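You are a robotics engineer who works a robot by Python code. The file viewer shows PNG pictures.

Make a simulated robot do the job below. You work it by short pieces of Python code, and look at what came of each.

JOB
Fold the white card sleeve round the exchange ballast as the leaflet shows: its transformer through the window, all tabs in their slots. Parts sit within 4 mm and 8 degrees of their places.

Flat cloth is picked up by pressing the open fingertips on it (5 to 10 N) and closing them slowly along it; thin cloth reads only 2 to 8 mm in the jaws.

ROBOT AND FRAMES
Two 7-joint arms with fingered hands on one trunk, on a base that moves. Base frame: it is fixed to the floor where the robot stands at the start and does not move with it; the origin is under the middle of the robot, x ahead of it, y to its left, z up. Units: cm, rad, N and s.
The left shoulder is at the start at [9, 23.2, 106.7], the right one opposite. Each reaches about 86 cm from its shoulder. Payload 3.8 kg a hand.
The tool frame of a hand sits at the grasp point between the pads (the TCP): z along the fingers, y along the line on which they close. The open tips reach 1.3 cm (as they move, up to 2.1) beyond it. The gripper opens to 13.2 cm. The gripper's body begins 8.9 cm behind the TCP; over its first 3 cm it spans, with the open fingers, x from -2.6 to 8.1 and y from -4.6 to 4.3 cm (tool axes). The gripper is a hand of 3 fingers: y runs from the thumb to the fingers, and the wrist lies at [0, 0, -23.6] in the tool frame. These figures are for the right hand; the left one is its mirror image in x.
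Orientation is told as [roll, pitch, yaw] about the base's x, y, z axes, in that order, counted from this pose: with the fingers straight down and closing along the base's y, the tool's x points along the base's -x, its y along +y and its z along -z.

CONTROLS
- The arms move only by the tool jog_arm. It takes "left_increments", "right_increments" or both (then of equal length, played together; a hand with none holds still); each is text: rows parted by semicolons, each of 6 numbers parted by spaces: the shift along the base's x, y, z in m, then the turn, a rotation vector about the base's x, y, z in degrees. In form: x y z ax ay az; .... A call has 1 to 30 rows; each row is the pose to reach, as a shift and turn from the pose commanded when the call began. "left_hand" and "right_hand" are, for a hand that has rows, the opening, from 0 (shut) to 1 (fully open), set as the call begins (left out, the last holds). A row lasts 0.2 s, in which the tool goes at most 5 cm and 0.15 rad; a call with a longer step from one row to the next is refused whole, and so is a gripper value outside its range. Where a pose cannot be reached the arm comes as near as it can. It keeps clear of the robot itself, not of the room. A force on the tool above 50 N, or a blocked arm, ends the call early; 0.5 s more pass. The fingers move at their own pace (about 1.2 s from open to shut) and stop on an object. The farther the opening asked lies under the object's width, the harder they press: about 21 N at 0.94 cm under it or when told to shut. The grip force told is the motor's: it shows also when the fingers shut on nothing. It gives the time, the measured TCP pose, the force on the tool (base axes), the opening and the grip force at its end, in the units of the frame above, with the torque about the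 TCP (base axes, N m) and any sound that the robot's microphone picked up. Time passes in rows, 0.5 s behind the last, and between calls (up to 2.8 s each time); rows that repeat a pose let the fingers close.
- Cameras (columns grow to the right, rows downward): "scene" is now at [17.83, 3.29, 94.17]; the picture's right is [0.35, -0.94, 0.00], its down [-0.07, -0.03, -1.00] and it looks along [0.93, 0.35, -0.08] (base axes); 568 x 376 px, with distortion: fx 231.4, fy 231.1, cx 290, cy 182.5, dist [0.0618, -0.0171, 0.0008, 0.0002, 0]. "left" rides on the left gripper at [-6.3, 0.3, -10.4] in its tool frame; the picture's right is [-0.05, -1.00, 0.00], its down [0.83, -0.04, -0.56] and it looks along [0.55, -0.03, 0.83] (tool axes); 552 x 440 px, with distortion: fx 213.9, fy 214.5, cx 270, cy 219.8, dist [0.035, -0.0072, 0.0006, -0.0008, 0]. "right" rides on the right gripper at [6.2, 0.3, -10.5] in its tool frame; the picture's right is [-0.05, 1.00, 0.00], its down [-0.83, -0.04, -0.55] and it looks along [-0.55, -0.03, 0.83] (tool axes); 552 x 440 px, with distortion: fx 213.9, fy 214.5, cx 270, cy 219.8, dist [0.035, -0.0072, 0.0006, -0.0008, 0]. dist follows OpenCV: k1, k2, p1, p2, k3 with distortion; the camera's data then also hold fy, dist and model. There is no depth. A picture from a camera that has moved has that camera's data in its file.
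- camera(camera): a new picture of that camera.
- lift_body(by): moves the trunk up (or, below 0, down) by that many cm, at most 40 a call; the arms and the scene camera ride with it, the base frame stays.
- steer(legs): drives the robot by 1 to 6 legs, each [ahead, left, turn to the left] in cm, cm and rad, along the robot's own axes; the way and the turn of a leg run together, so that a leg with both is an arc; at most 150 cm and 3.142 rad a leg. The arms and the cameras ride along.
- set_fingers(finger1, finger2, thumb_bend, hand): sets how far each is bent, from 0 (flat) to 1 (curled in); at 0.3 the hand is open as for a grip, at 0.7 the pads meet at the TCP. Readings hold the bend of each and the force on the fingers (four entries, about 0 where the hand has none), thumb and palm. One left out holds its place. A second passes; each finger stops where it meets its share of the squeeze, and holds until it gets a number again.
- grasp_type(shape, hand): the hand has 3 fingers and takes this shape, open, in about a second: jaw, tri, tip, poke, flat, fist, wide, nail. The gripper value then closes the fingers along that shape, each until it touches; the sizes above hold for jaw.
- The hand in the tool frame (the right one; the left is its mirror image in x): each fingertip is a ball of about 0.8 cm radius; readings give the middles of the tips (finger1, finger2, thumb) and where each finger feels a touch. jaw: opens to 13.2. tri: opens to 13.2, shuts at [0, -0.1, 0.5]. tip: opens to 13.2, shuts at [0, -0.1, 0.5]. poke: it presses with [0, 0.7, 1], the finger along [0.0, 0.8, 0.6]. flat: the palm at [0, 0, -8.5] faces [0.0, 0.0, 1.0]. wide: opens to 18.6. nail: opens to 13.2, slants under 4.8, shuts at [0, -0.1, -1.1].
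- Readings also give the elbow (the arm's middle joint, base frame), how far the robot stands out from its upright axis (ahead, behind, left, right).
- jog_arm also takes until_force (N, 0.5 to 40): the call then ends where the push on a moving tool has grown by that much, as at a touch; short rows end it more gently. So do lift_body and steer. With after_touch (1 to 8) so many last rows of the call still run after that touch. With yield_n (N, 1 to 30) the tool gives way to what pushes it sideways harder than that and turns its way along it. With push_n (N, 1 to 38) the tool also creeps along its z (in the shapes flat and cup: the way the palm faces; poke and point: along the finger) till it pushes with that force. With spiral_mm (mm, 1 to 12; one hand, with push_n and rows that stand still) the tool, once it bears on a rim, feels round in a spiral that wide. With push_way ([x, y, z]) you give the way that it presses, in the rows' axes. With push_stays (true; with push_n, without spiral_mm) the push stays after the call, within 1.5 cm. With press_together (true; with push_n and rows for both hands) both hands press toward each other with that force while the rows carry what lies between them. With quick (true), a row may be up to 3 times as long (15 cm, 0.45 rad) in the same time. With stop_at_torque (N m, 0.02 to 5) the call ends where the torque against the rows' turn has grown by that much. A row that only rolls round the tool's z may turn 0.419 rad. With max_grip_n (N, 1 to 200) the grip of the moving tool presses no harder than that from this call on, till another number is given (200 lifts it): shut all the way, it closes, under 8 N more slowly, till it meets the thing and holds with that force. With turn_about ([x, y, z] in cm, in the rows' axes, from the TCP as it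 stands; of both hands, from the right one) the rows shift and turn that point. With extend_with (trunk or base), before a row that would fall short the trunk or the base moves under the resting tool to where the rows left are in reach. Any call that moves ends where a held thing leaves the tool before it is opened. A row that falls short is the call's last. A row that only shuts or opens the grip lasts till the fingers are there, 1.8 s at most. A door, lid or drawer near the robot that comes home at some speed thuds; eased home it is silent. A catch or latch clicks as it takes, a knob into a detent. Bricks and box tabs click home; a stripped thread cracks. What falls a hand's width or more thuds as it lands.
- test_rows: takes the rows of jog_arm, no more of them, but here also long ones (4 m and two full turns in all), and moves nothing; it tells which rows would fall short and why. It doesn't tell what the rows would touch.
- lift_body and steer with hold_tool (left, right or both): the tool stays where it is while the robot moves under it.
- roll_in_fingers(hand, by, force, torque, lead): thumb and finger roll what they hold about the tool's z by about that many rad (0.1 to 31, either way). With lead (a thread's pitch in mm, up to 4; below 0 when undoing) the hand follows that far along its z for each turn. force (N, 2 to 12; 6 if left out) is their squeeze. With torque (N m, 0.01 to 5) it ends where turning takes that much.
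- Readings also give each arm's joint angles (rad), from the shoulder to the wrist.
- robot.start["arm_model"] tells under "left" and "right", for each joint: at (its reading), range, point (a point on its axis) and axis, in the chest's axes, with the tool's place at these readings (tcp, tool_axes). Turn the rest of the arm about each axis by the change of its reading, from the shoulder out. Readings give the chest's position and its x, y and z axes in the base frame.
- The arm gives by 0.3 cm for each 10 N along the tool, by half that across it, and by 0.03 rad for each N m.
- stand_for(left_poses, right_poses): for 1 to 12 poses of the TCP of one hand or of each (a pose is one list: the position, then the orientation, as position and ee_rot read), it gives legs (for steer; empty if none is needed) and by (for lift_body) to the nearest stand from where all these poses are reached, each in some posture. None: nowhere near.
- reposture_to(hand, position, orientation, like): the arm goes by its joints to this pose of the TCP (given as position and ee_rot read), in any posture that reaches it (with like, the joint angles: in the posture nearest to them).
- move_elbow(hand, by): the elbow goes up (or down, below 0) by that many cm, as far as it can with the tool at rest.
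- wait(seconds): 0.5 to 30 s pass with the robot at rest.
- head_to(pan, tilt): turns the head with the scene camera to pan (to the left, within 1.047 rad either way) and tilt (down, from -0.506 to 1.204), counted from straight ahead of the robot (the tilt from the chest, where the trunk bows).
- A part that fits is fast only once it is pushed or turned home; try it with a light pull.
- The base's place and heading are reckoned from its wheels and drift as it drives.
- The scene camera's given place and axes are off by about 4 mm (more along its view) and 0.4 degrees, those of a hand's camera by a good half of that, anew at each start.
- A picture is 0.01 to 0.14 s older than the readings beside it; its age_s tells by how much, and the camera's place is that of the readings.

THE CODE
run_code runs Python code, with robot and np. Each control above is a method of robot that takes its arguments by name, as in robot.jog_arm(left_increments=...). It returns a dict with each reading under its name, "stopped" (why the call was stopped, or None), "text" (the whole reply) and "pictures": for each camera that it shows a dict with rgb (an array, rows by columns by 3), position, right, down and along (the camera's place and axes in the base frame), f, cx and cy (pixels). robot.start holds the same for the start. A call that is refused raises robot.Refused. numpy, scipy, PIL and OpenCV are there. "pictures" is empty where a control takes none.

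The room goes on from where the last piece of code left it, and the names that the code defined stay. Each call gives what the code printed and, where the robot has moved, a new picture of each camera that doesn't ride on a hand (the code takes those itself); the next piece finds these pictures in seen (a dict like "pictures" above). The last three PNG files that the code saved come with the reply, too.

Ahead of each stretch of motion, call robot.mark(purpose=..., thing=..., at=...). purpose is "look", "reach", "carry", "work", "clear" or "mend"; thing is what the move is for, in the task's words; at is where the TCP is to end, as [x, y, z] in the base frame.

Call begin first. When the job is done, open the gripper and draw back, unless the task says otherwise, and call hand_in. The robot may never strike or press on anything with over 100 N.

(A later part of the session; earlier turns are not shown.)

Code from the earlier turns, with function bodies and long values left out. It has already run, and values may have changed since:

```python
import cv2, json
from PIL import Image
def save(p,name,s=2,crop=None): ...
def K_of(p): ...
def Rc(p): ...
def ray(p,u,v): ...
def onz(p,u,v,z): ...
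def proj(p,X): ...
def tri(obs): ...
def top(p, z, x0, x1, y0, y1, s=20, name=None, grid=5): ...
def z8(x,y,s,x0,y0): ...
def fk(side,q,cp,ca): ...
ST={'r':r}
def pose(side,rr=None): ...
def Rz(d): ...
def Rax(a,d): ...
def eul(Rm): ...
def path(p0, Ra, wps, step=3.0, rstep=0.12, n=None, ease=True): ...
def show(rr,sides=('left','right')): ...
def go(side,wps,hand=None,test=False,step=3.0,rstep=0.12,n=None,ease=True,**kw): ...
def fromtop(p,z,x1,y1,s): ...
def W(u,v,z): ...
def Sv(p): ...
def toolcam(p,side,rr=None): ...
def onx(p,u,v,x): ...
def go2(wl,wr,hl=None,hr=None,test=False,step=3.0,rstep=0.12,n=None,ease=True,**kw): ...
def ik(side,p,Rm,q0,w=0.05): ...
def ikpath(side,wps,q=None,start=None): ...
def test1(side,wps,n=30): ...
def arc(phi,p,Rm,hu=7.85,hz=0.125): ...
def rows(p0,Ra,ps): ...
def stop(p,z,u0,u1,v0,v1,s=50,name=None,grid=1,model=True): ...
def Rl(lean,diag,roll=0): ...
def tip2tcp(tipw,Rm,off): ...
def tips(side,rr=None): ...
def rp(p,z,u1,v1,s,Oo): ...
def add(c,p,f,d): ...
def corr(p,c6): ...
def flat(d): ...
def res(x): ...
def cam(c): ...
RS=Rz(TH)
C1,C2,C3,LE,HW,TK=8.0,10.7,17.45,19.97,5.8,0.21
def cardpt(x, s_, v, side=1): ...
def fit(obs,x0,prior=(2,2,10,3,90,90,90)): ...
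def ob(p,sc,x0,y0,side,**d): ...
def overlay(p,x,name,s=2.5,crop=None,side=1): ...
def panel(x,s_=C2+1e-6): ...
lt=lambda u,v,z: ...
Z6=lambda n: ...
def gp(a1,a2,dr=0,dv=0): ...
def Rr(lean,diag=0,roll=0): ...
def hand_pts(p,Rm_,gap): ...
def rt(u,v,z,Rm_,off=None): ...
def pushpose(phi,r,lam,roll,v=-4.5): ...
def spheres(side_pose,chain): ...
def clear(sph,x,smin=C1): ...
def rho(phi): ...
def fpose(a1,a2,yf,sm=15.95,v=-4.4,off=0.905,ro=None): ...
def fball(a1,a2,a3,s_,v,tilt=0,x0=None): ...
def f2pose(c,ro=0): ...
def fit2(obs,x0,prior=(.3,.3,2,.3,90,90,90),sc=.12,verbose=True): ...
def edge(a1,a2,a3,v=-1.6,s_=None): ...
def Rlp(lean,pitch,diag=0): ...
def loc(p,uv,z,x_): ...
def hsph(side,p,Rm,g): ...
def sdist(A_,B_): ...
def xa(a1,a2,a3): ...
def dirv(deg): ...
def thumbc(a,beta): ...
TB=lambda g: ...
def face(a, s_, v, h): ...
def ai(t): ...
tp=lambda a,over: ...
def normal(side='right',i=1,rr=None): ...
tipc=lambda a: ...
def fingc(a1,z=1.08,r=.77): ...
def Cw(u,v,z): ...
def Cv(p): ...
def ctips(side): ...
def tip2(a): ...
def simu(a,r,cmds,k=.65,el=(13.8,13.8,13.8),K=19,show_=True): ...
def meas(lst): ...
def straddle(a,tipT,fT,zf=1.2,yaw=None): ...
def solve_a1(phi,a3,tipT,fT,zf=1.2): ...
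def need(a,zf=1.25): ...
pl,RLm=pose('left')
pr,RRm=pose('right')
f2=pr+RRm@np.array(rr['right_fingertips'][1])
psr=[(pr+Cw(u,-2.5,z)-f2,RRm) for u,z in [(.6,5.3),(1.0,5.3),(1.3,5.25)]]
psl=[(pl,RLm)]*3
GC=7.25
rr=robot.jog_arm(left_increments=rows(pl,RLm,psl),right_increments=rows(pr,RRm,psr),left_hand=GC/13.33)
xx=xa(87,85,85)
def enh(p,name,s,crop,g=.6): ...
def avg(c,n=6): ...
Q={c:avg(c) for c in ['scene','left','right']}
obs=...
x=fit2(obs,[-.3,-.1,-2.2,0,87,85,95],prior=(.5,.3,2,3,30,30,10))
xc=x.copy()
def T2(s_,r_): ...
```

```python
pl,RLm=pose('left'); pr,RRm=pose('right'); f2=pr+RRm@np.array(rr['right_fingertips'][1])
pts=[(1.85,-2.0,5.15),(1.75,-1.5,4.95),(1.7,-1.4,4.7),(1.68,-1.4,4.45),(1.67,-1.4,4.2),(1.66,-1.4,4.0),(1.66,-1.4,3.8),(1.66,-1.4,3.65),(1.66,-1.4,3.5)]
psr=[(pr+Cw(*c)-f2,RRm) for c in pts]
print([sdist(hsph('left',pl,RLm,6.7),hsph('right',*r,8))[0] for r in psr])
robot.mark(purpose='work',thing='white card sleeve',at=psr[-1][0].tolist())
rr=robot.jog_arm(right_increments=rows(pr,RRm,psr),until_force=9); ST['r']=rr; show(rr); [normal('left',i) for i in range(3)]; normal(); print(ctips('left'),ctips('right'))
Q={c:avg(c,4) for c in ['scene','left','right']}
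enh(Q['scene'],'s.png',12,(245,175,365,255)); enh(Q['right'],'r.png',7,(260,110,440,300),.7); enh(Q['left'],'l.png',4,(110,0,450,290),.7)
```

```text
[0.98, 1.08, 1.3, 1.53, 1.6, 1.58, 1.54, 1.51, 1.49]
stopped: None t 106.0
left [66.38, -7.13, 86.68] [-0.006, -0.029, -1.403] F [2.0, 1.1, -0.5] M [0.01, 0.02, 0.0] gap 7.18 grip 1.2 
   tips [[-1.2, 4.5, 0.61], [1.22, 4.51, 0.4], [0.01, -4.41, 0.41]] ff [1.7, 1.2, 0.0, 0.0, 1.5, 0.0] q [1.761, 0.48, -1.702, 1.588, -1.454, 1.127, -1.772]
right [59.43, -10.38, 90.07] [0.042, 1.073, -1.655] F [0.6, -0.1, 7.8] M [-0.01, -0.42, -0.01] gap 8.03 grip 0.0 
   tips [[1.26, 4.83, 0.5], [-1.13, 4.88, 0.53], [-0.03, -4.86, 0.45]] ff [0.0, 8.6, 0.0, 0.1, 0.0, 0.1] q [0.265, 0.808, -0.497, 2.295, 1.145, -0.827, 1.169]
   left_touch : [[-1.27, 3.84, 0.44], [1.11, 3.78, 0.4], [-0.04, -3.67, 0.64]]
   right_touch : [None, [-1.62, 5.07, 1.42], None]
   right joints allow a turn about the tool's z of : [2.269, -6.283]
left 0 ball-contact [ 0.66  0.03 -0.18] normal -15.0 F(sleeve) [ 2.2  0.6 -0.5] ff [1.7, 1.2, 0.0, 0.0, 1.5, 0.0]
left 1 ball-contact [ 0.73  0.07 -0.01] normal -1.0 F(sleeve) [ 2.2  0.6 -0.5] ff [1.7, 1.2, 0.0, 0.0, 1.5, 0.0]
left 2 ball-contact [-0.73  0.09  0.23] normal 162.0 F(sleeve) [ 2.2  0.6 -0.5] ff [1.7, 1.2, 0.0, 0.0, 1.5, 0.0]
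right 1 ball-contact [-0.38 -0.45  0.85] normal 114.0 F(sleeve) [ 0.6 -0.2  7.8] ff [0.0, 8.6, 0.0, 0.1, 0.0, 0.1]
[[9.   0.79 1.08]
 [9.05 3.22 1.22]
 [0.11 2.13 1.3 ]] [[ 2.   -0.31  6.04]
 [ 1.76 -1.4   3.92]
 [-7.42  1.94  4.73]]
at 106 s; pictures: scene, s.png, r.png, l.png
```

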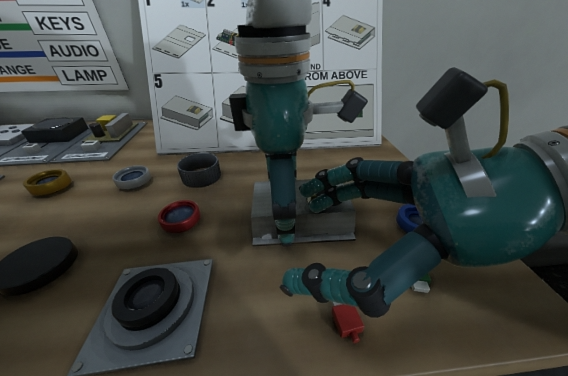

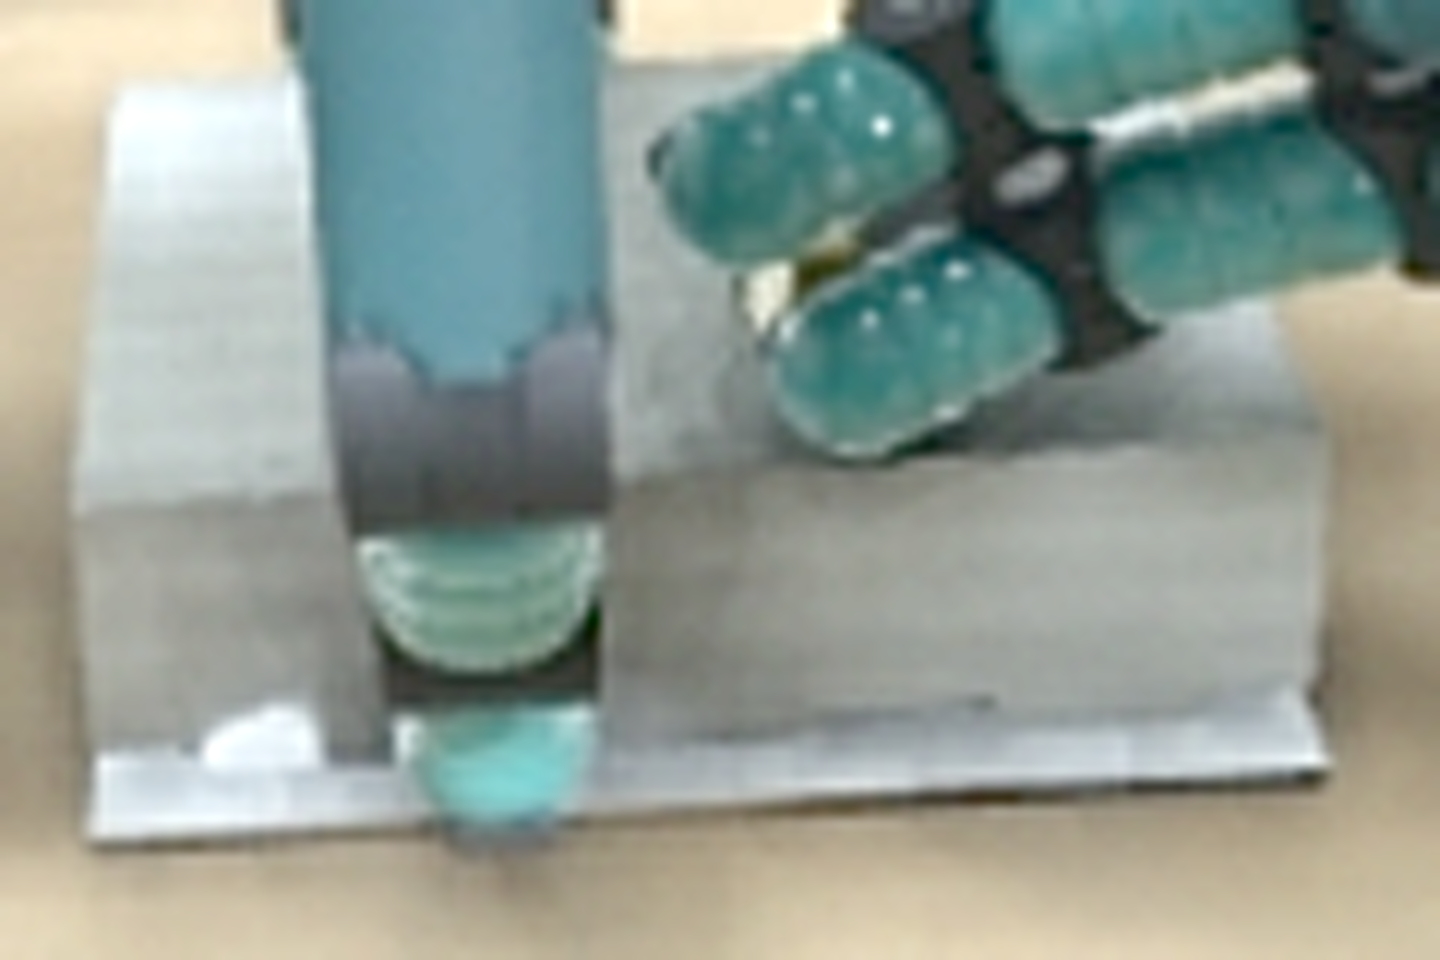

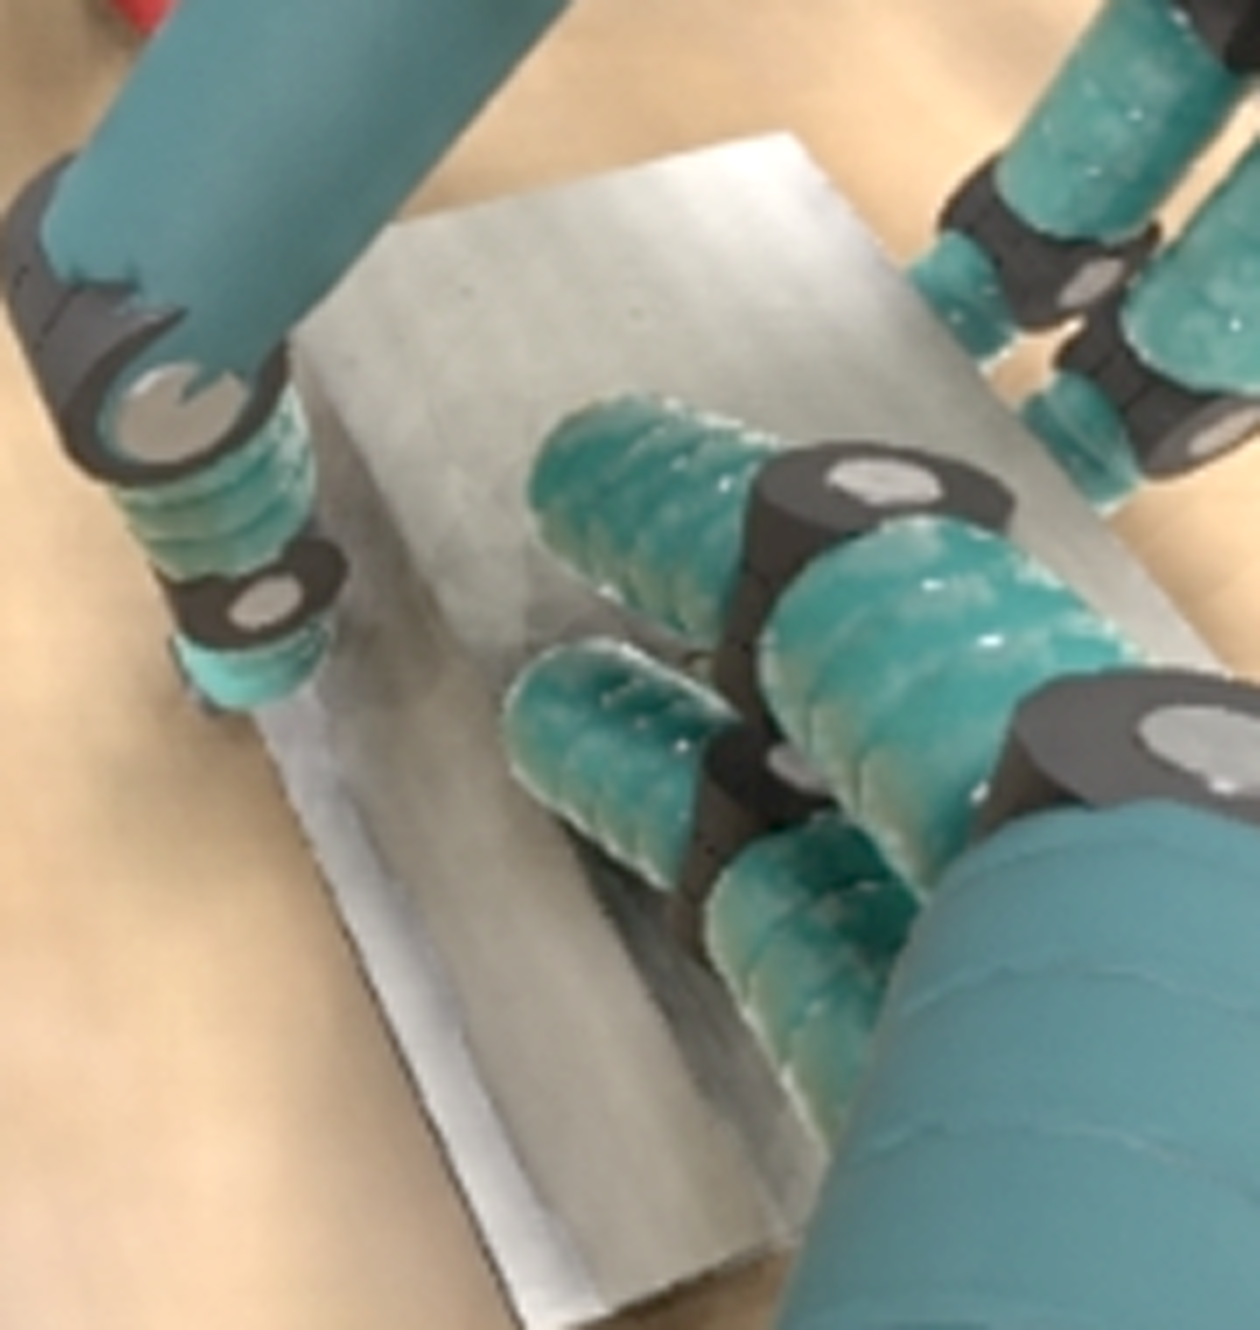

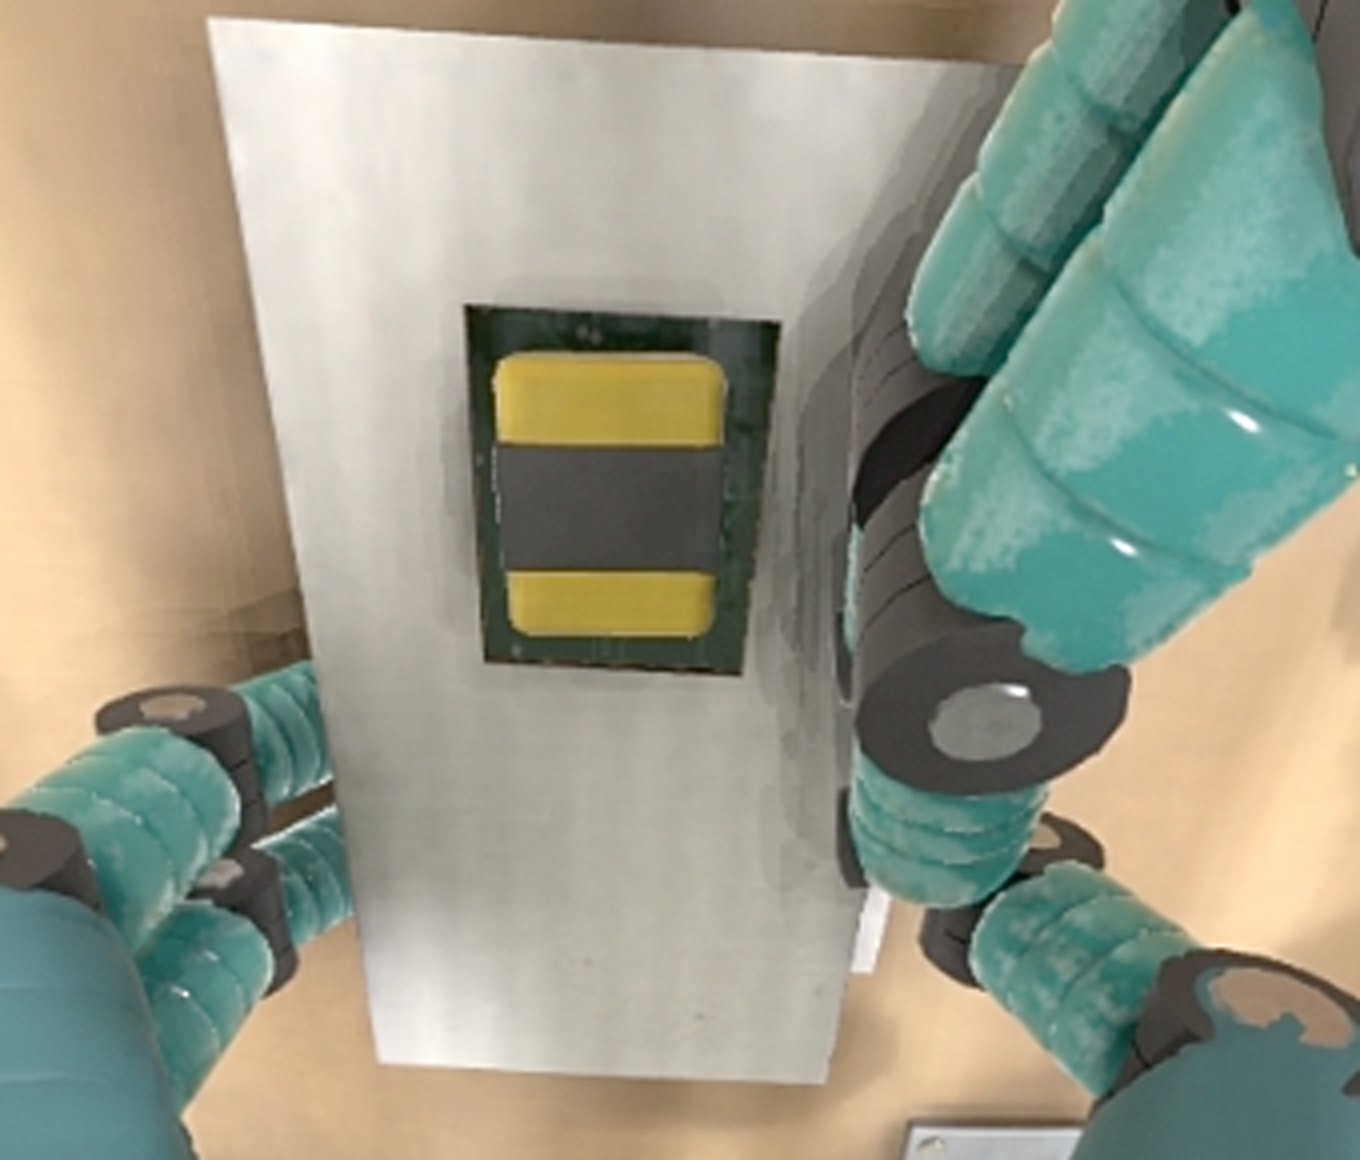

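```python
enh(Q['right'],'r.png',12,(275,190,385,310),.7)
obs=ob(Q['left'],4,110,0,-1,c2R=(208,17),wNR=(465,304),wFR=(783,322),wNL=(484,661),wFL=(742,676),c2L=(379,1063),c3L=(826,1084))+ob(Q['left'],4,110,0,1,NL=(873,972))
obs+=ob(Q['right'],7,260,110,-1,c2L=(790,130),c3R=(775,1238))
obs+=ob(Q['scene'],12,245,175,-1,FL=(97,757),FR=(1310,690),c2L=(112,88),c3L=(75,515),c3R=(1332,425))+ob(Q['scene'],12,245,175,1,NL=(88,838),NR=(1334,765))
x=fit2(obs,[-.2,-.1,-2.2,0,87,90,80],prior=(.5,.3,2,1,30,30,10)); xc=x.copy(); xc[3]=0
print(Cv(cardpt(x,LE+.3,-4.7,-1)).round(2),Cv(cardpt(x,C3,0,0)).round(2),ctips('left'),ctips('right'))
meas([('left',4,110,0,dict(NL=((873,972),.25),coreFR=((724,448),3.26),coreFL=((718,570),3.26),coreBR=((495,445),3.26),coreBL=((502,570),3.26))),
('scene',12,245,175,dict(NR=((1334,765),.25),tabR=((1230,722),.25),tabRl=((1010,735),.25),tabM=((830,745),.25),tabL=((260,770),.25),NL=((88,838),.25))),
('right',7,260,110,dict(edge=((450,1150),.25),tabR=((545,1205),.25),tabRl=((462,1030),.25),tabM=((385,880),.25)))])
```

```text
x [-0.26 -0.14 -2.4   0.33 84.57 94.39 75.64] sd [0.08 0.07 0.12 0.38 1.12 1.17 2.65] rms 0.79 cam offs [ 0.07 -0.   -0.1  -0.07  0.05 -0.02  0.   -0.04  0.05]
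[('c2R', [-0.8, 0.2]), ('wNR', [0.6, -0.0]), ('wFR', [0.3, -0.1]), ('wNL', [0.9, 0.4]), ('wFL', [0.6, -0.3]), ('c2L', [-0.1, -0.3]), ('c3L', [-1.7, -0.3]), ('NL', [-0.3, 0.3]), ('c2L', [-1.3, -0.1]), ('c3R', [0.7, 0.0]), ('FL', [-0.3, -0.0]), ('FR', [0.4, -0.4]), ('c2L', [0.2, -0.1]), ('c3L', [-0.3, -1.0]), ('c3R', [-0.1, 0.9]), ('NL', [0.3, 0.3]), ('NR', [-0.0, 0.2])]
[ 0.66 -4.7   0.23] [1.49 0.   2.92] [[9.01 0.79 1.08]
 [9.04 3.22 1.22]
 [0.11 2.07 1.3 ]] [[ 2.02 -0.36  6.04]
 [ 1.79 -1.45  3.92]
 [-7.42  1.83  4.73]]
left {'NL': [-0.11, 5.82], 'coreFR': [3.76, -2.94], 'coreFL': [3.71, -1.79], 'coreBR': [6.02, -2.87], 'coreBL': [6.01, -1.69]}
scene {'NR': [-0.05, -5.73], 'tabR': [0.53, -4.92], 'tabRl': [0.52, -2.8], 'tabM': [0.52, -1.08], 'tabL': [0.64, 4.31], 'NL': [-0.03, 5.86]}
right {'edge': [0.15, -3.94], 'tabR': [0.82, -4.73], 'tabRl': [0.81, -2.82], 'tabM': [0.74, -0.96]}
at 106 s; pictures: r.png
```

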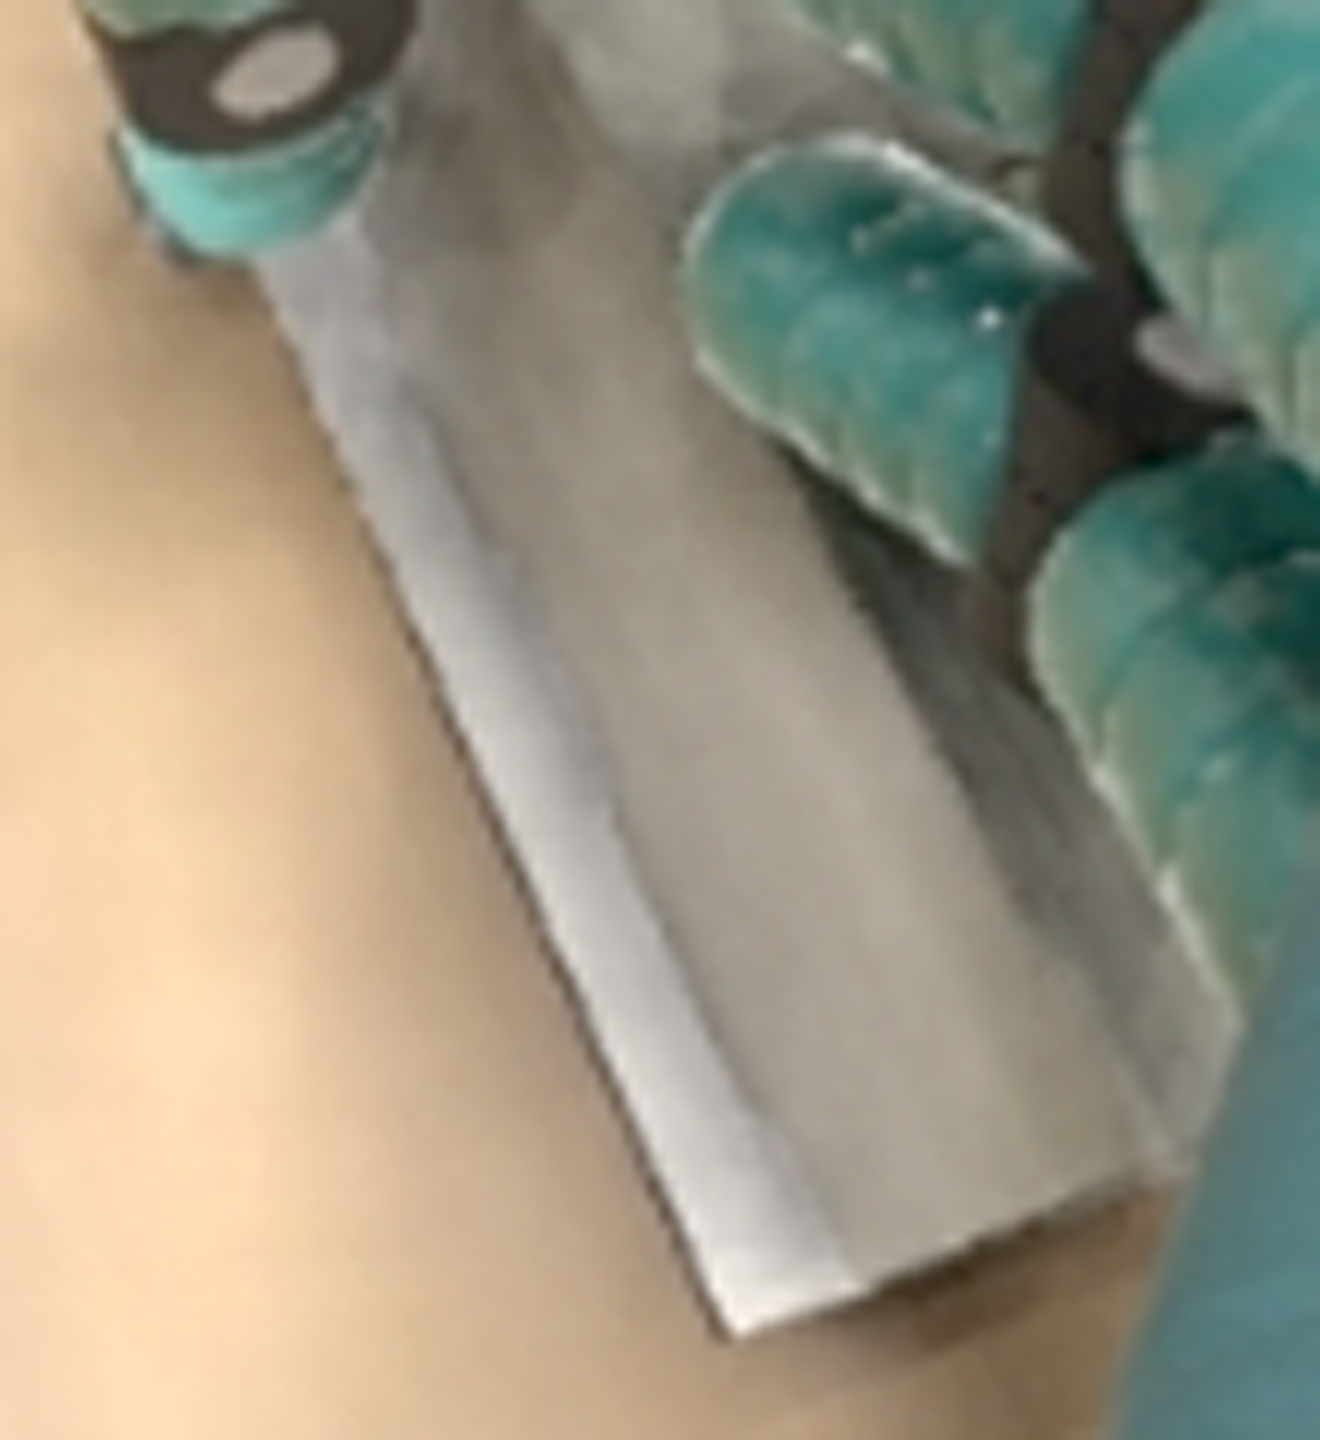

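```python
pl,RLm=pose('left'); pr,RRm=pose('right'); CR=RS@Rz(xc[2])
robot.mark(purpose='work',thing='white card sleeve',at=(pr-np.array([0,0,.25])).tolist())
rr=robot.jog_arm(right_increments=rows(pr,RRm,[(pr+np.array([0,0,.2]),RRm)])); ST['r']=rr; print(rr['stopped'],rr['right_force'],rr['right_finger forces'],ctips('right')[1],rr['left_finger_gap'])
pr,RRm=pose('right'); GC=6.85
psr=[(pr+CR@np.array([du,0,dz]),RRm) for du,dz in [(0,0),(-.05,-.03),(-.12,-.12),(-.17,-.25),(-.2,-.38),(-.2,-.48)]]
rr=robot.jog_arm(left_increments=Z6(6),right_increments=rows(pr,RRm,psr),left_hand=GC/13.33); ST['r']=rr; show(rr); [normal('left',i) for i in range(3)]; normal(); print(ctips('left'),ctips('right'))
Q={c:avg(c,4) for c in ['scene','left','right']}
enh(Q['scene'],'s.png',12,(245,175,365,255)); enh(Q['right'],'r.png',12,(275,190,385,310),.7); enh(Q['left'],'l.png',4,(110,0,450,290),.7)
```

```text
None [0.5, 0.0, 5.8] [0.1, 6.1, 0.0, 0.0, 0.2, 0.0] [ 1.73 -1.41  3.82] 7.18
stopped: None t 108.4
left [66.34, -7.14, 86.68] [-0.004, -0.031, -1.405] F [0.8, 1.1, -1.9] M [0.0, 0.0, 0.05] gap 6.88 grip 3.1 
   tips [[-1.16, 4.26, 0.5], [1.21, 4.23, 0.56], [-0.02, -4.28, 0.43]] ff [1.2, 0.5, 0.1, 0.1, 1.1, 0.0] q [1.763, 0.48, -1.702, 1.59, -1.454, 1.127, -1.77]
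right [59.43, -10.42, 89.97] [0.052, 1.074, -1.644] F [1.3, 0.2, 10.2] M [-0.01, -0.47, -0.01] gap 7.96 grip 0.1 
   tips [[1.26, 4.83, 0.5], [-1.17, 4.87, 0.49], [-0.03, -4.86, 0.45]] ff [0.0, 9.7, 0.1, 0.0, 0.0, 0.0] q [0.258, 0.806, -0.501, 2.297, 1.136, -0.822, 1.164]
   left_touch : [[-1.21, 3.56, 0.4], [1.09, 3.62, 0.52], [0.02, -3.36, 0.48]]
   right_touch : [None, [-1.53, 5.01, 1.42], None]
   left joints allow a turn about the tool's z of : [1.222, -5.585]
   right joints allow a turn about the tool's z of : [2.269, -6.283]
   heard : click, click, click, click, click, click
left 0 ball-contact [ 0.7   0.01 -0.1 ] normal -8.0 F(sleeve) [ 1.   0.9 -1.9] ff [1.2, 0.5, 0.1, 0.1, 1.1, 0.0]
left 1 ball-contact [ 0.62  0.09 -0.05] normal -4.0 F(sleeve) [ 1.   0.9 -1.9] ff [1.2, 0.5, 0.1, 0.1, 1.1, 0.0]
left 2 ball-contact [-0.92  0.01  0.05] normal 177.0 F(sleeve) [ 1.   0.9 -1.9] ff [1.2, 0.5, 0.1, 0.1, 1.1, 0.0]
right 1 ball-contact [-0.36 -0.56  0.76] normal 116.0 F(sleeve) [ 1.3 -0.1 10.2] ff [0.0, 9.7, 0.1, 0.0, 0.0, 0.0]
[[8.73 0.83 1.2 ]
 [8.72 3.19 1.07]
 [0.2  2.04 1.27]] [[ 2.01 -0.39  5.96]
 [ 1.76 -1.53  3.83]
 [-7.42  1.78  4.61]]
at 108 s; pictures: scene, s.png, r.png, l.png
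```

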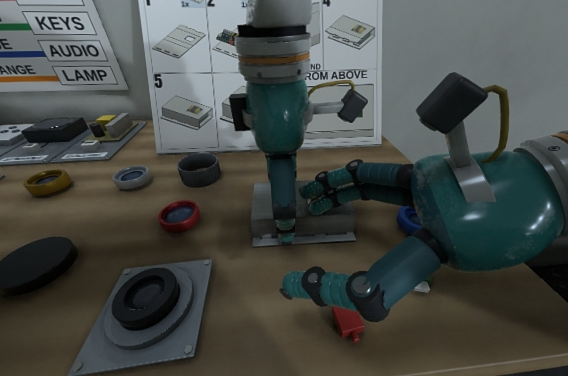

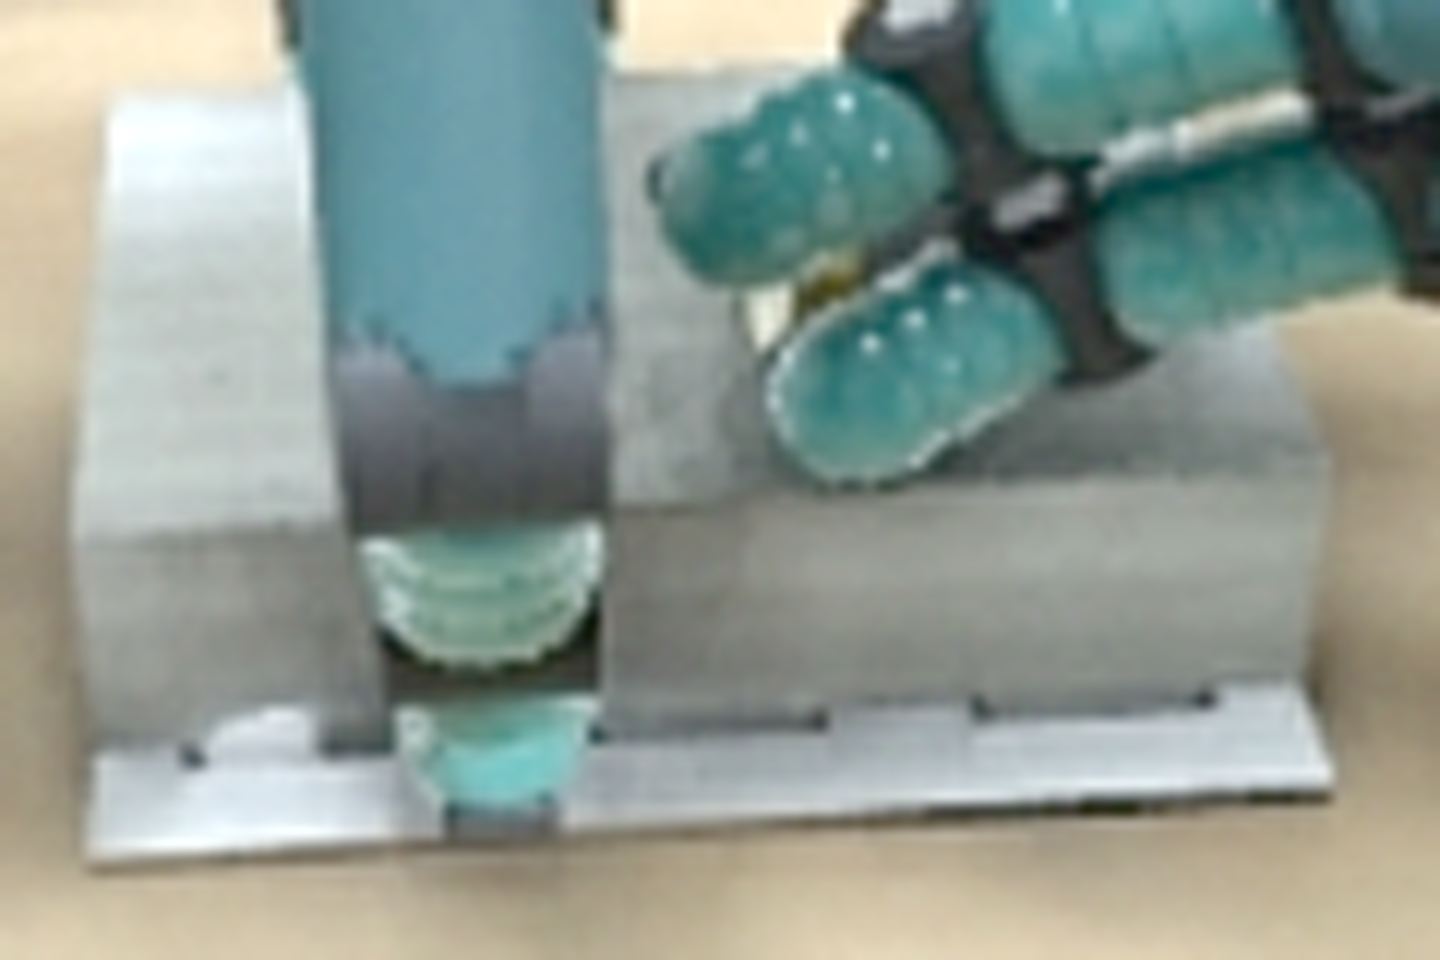

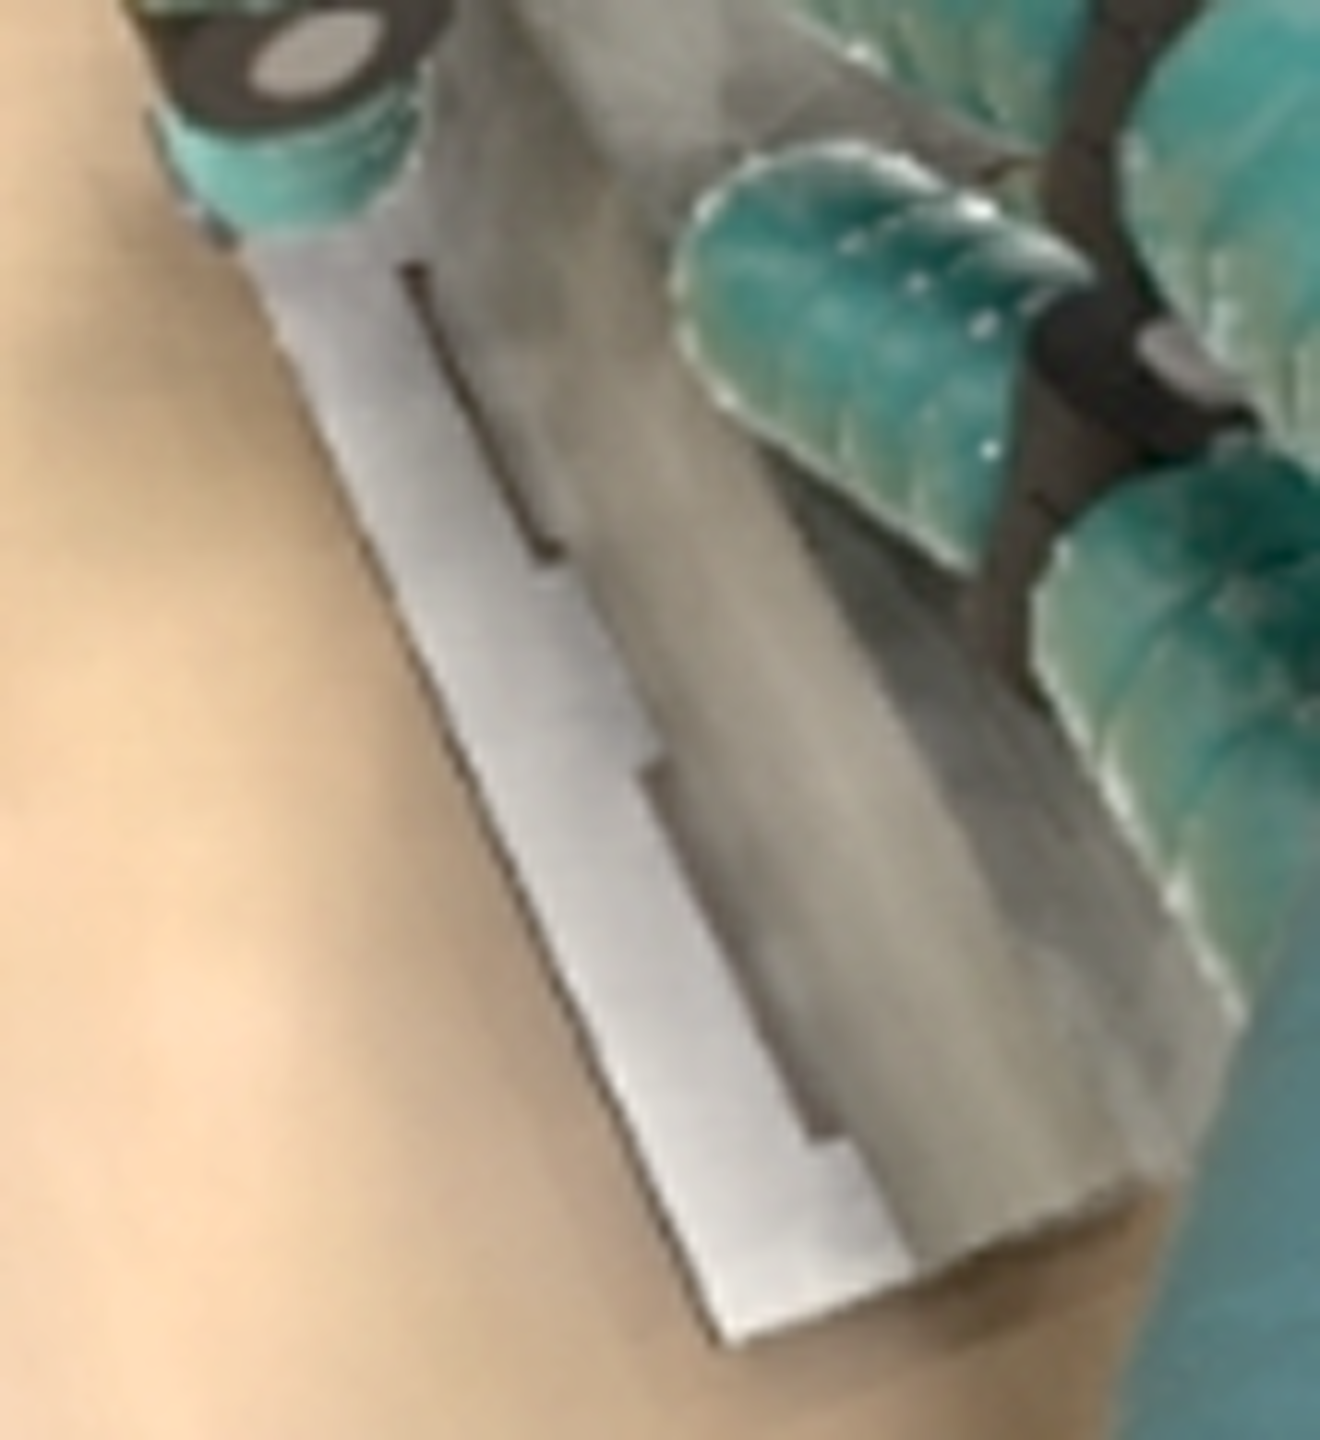

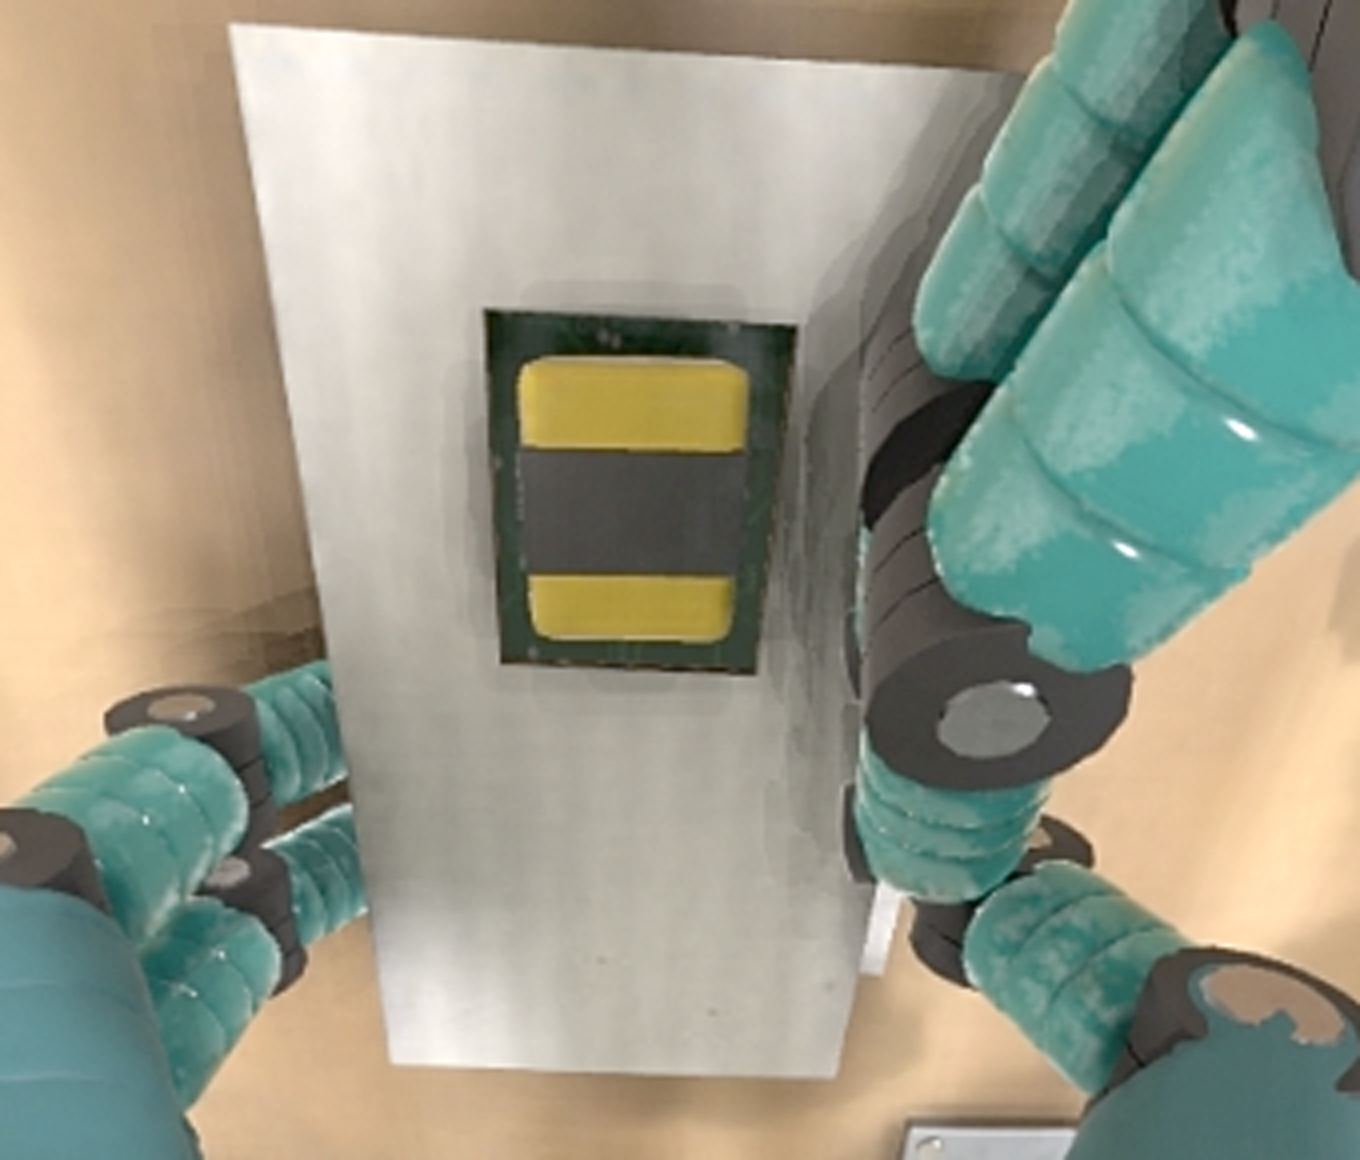

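```python
obs=ob(Q['left'],4,110,0,-1,c2R=(229,23),wNR=(484,308),wFR=(799,325),wNL=(500,662),wFL=(756,675),c2L=(391,1063),c3L=(835,1078))+ob(Q['left'],4,110,0,1,NL=(882,975))
obs+=ob(Q['right'],12,275,190,-1,FR=(920,1265),c3R=(1140,1175))+ob(Q['right'],12,275,190,1,NR=(727,1342))
obs+=ob(Q['scene'],12,245,175,-1,FL=(97,755),FR=(1302,682),c2L=(108,97),c3L=(75,542),c3R=(1332,458))+ob(Q['scene'],12,245,175,1,NL=(86,860),NR=(1336,783))
x=fit2(obs,[-.4,-.1,-2.2,0,87,93,85],prior=(.5,.3,2,.5,30,30,10)); xc=x.copy(); xc[3]=0
print(Cv(cardpt(x,LE+.3,-4.7,0)).round(2),Cv(cardpt(x,C3,0,0)).round(2),ctips('left'),ctips('right'))
meas([('left',4,110,0,dict(NL=((882,975),.25),coreFR=((747,453),3.26),coreFL=((738,575),3.26),coreBR=((518,449),3.26),coreBL=((525,573),3.26),wNR=((484,308),2.92),wFR=((799,325),2.92),wNL=((500,662),2.92),wFL=((756,675),2.92),trR=((635,359),3.2),trL=((635,640),3.2)))])
print(rr['text'][-600:])
```

```text
x [-4.200e-01 -1.200e-01 -2.190e+00 -1.000e-02  8.588e+01  9.428e+01
  8.675e+01] sd [0.08 0.07 0.13 0.34 0.92 1.08 1.28] rms 0.59 cam offs [ 0.08  0.01 -0.13 -0.12  0.04 -0.02  0.04 -0.04  0.05]
[('c2R', [-0.9, 0.4]), ('wNR', [0.4, -0.1]), ('wFR', [0.1, -0.3]), ('wNL', [0.8, 0.4]), ('wFL', [0.6, -0.4]), ('c2L', [0.2, -0.2]), ('c3L', [-1.1, -0.0]), ('NL', [-0.4, -0.2]), ('FR', [0.0, 0.6]), ('c3R', [0.1, -0.6]), ('NR', [-0.4, 0.2]), ('FL', [-0.1, -0.1]), ('FR', [-0.2, -0.2]), ('c2L', [0.1, 0.5]), ('c3L', [-0.4, -0.6]), ('c3R', [0.2, 0.4]), ('NL', [0.3, 0.0]), ('NR', [0.2, -0.2])]
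[ 1.29 -4.7  -0.04] [1.44 0.   2.78] [[8.89 0.78 1.2 ]
 [8.89 3.14 1.07]
 [0.37 2.03 1.27]] [[ 2.17 -0.41  5.96]
 [ 1.92 -1.55  3.83]
 [-7.26  1.79  4.61]]
left {'NL': [-0.14, 5.87], 'coreFR': [3.63, -2.93], 'coreFL': [3.61, -1.77], 'coreBR': [5.91, -2.87], 'coreBL': [5.88, -1.7], 'wNR': [6.23, -4.01], 'wFR': [3.21, -4.0], 'wNL': [6.25, -0.62], 'wFL': [3.24, -0.58], 'trR': [4.78, -3.67], 'trL': [4.68, -1.02]}
: [-, [-1.53, 5.01, 1.42], -]
right_joint angles: [0.258, 0.806, -0.501, 2.297, 1.136, -0.822, 1.164]
right_elbow: [42.78, -56.72, 95.12]
left joints allow a turn about the tool's z of: [1.222, -5.585]
right joints allow a turn about the tool's z of: [2.269, -6.283]
trunk travel left (down, up): [-47.9, 0.2]
robot x, y, heading: [25.39, -13.54, 0.217]
stands out: [48.7, 28.0, 31.8, 53.7]
chest position: [23.53, -13.84, 118.27]
chest axes: [[0.9678, 0.2143, -0.1317], [-0.2162, 0.9764, 0.0], [0.1286, 0.0285, 0.9913]]
head pan, tilt: [-0.122, 0.618]
heard: click, click, click, click, click, click
at 108 s; pictures: none, as the robot has not moved
```

```python
pl,RLm=pose('left'); pr,RRm=pose('right'); CR=RS@Rz(xc[2])
psl=[(pl+CR@np.array(d),RLm) for d in [(0,0,0),(0,0,.4),(0,.2,1.6),(0,.7,3.3),(0,1.4,4.8),(0,2,5.7),(0,2.2,6)]]
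psr=[(pr+CR@np.array(d),RRm) for d in [(0,0,0),(0,0,0),(0,0,.5),(0,-.2,1.3),(0,-1.2,2.3),(0,-2.5,3.0),(0,-3,3.2)]]
print([sdist(hsph('left',*l,10.6),hsph('right',*r,8))[0] for l,r in zip(psl,psr)])
A={'left_increments':rows(pl,RLm,psl),'right_increments':rows(pr,RRm,psr)}
t=robot.test_rows(**A)['text']; print(t[:100])
if t.startswith('every'):
    robot.mark(purpose='clear',thing='white card sleeve',at=psl[-1][0].tolist())
    rr=robot.jog_arm(**A,left_hand=.8); ST['r']=rr; show(rr); print(ctips('left'),ctips('right'))
    Q={c:avg(c,4) for c in ['scene','left','right']}
    enh(Q['scene'],'s.png',12,(245,170,365,255)); enh(Q['right'],'r.png',7,(260,130,440,310),.7); enh(Q['left'],'l.png',6,(160,20,380,220),.7)
```

```text
[2.21, 2.5, 2.7, 3.14, 4.43, 5.6, 6.07]
every row is in reach
left fingertips at the last pose, as now bent (base frame): [[70.4, -5.5, 92.3
stopped: None t 111.4
left [65.9, -4.97, 92.89] [-0.005, -0.031, -1.406] F [0.3, -0.6, -0.8] M [0.05, 0.0, 0.0] gap 10.55 grip 0.1 
   tips [[-1.26, 5.93, 0.62], [1.18, 5.93, 0.48], [0.01, -6.14, 0.36]] ff [0.0, 0.1, 0.0, 0.0, 0.1, 0.0] q [1.84, 0.604, -1.639, 1.688, -1.381, 1.208, -1.792]
right [59.78, -13.34, 92.82] [0.009, 1.067, -1.68] F [0.3, -0.1, -0.2] M [-0.02, -0.02, -0.04] gap 7.95 grip 0.1 
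   tips [[1.26, 4.83, 0.5], [-1.17, 4.87, 0.49], [-0.03, -4.86, 0.45]] ff [0.0, 0.1, 0.1, 0.0, 0.1, 0.0] q [0.243, 0.915, -0.398, 2.351, 1.281, -0.838, 1.164]
   left joints allow a turn about the tool's z of : [1.222, -5.585]
   right joints allow a turn about the tool's z of : [2.269, -6.283]
[[10.51  2.86  7.28]
 [10.54  5.3   7.34]
 [-1.54  4.3   7.56]] [[ 2.02 -3.34  8.7 ]
 [ 1.72 -4.48  6.58]
 [-7.44 -1.16  7.56]]
at 111 s; pictures: scene, s.png, r.png, l.png
```

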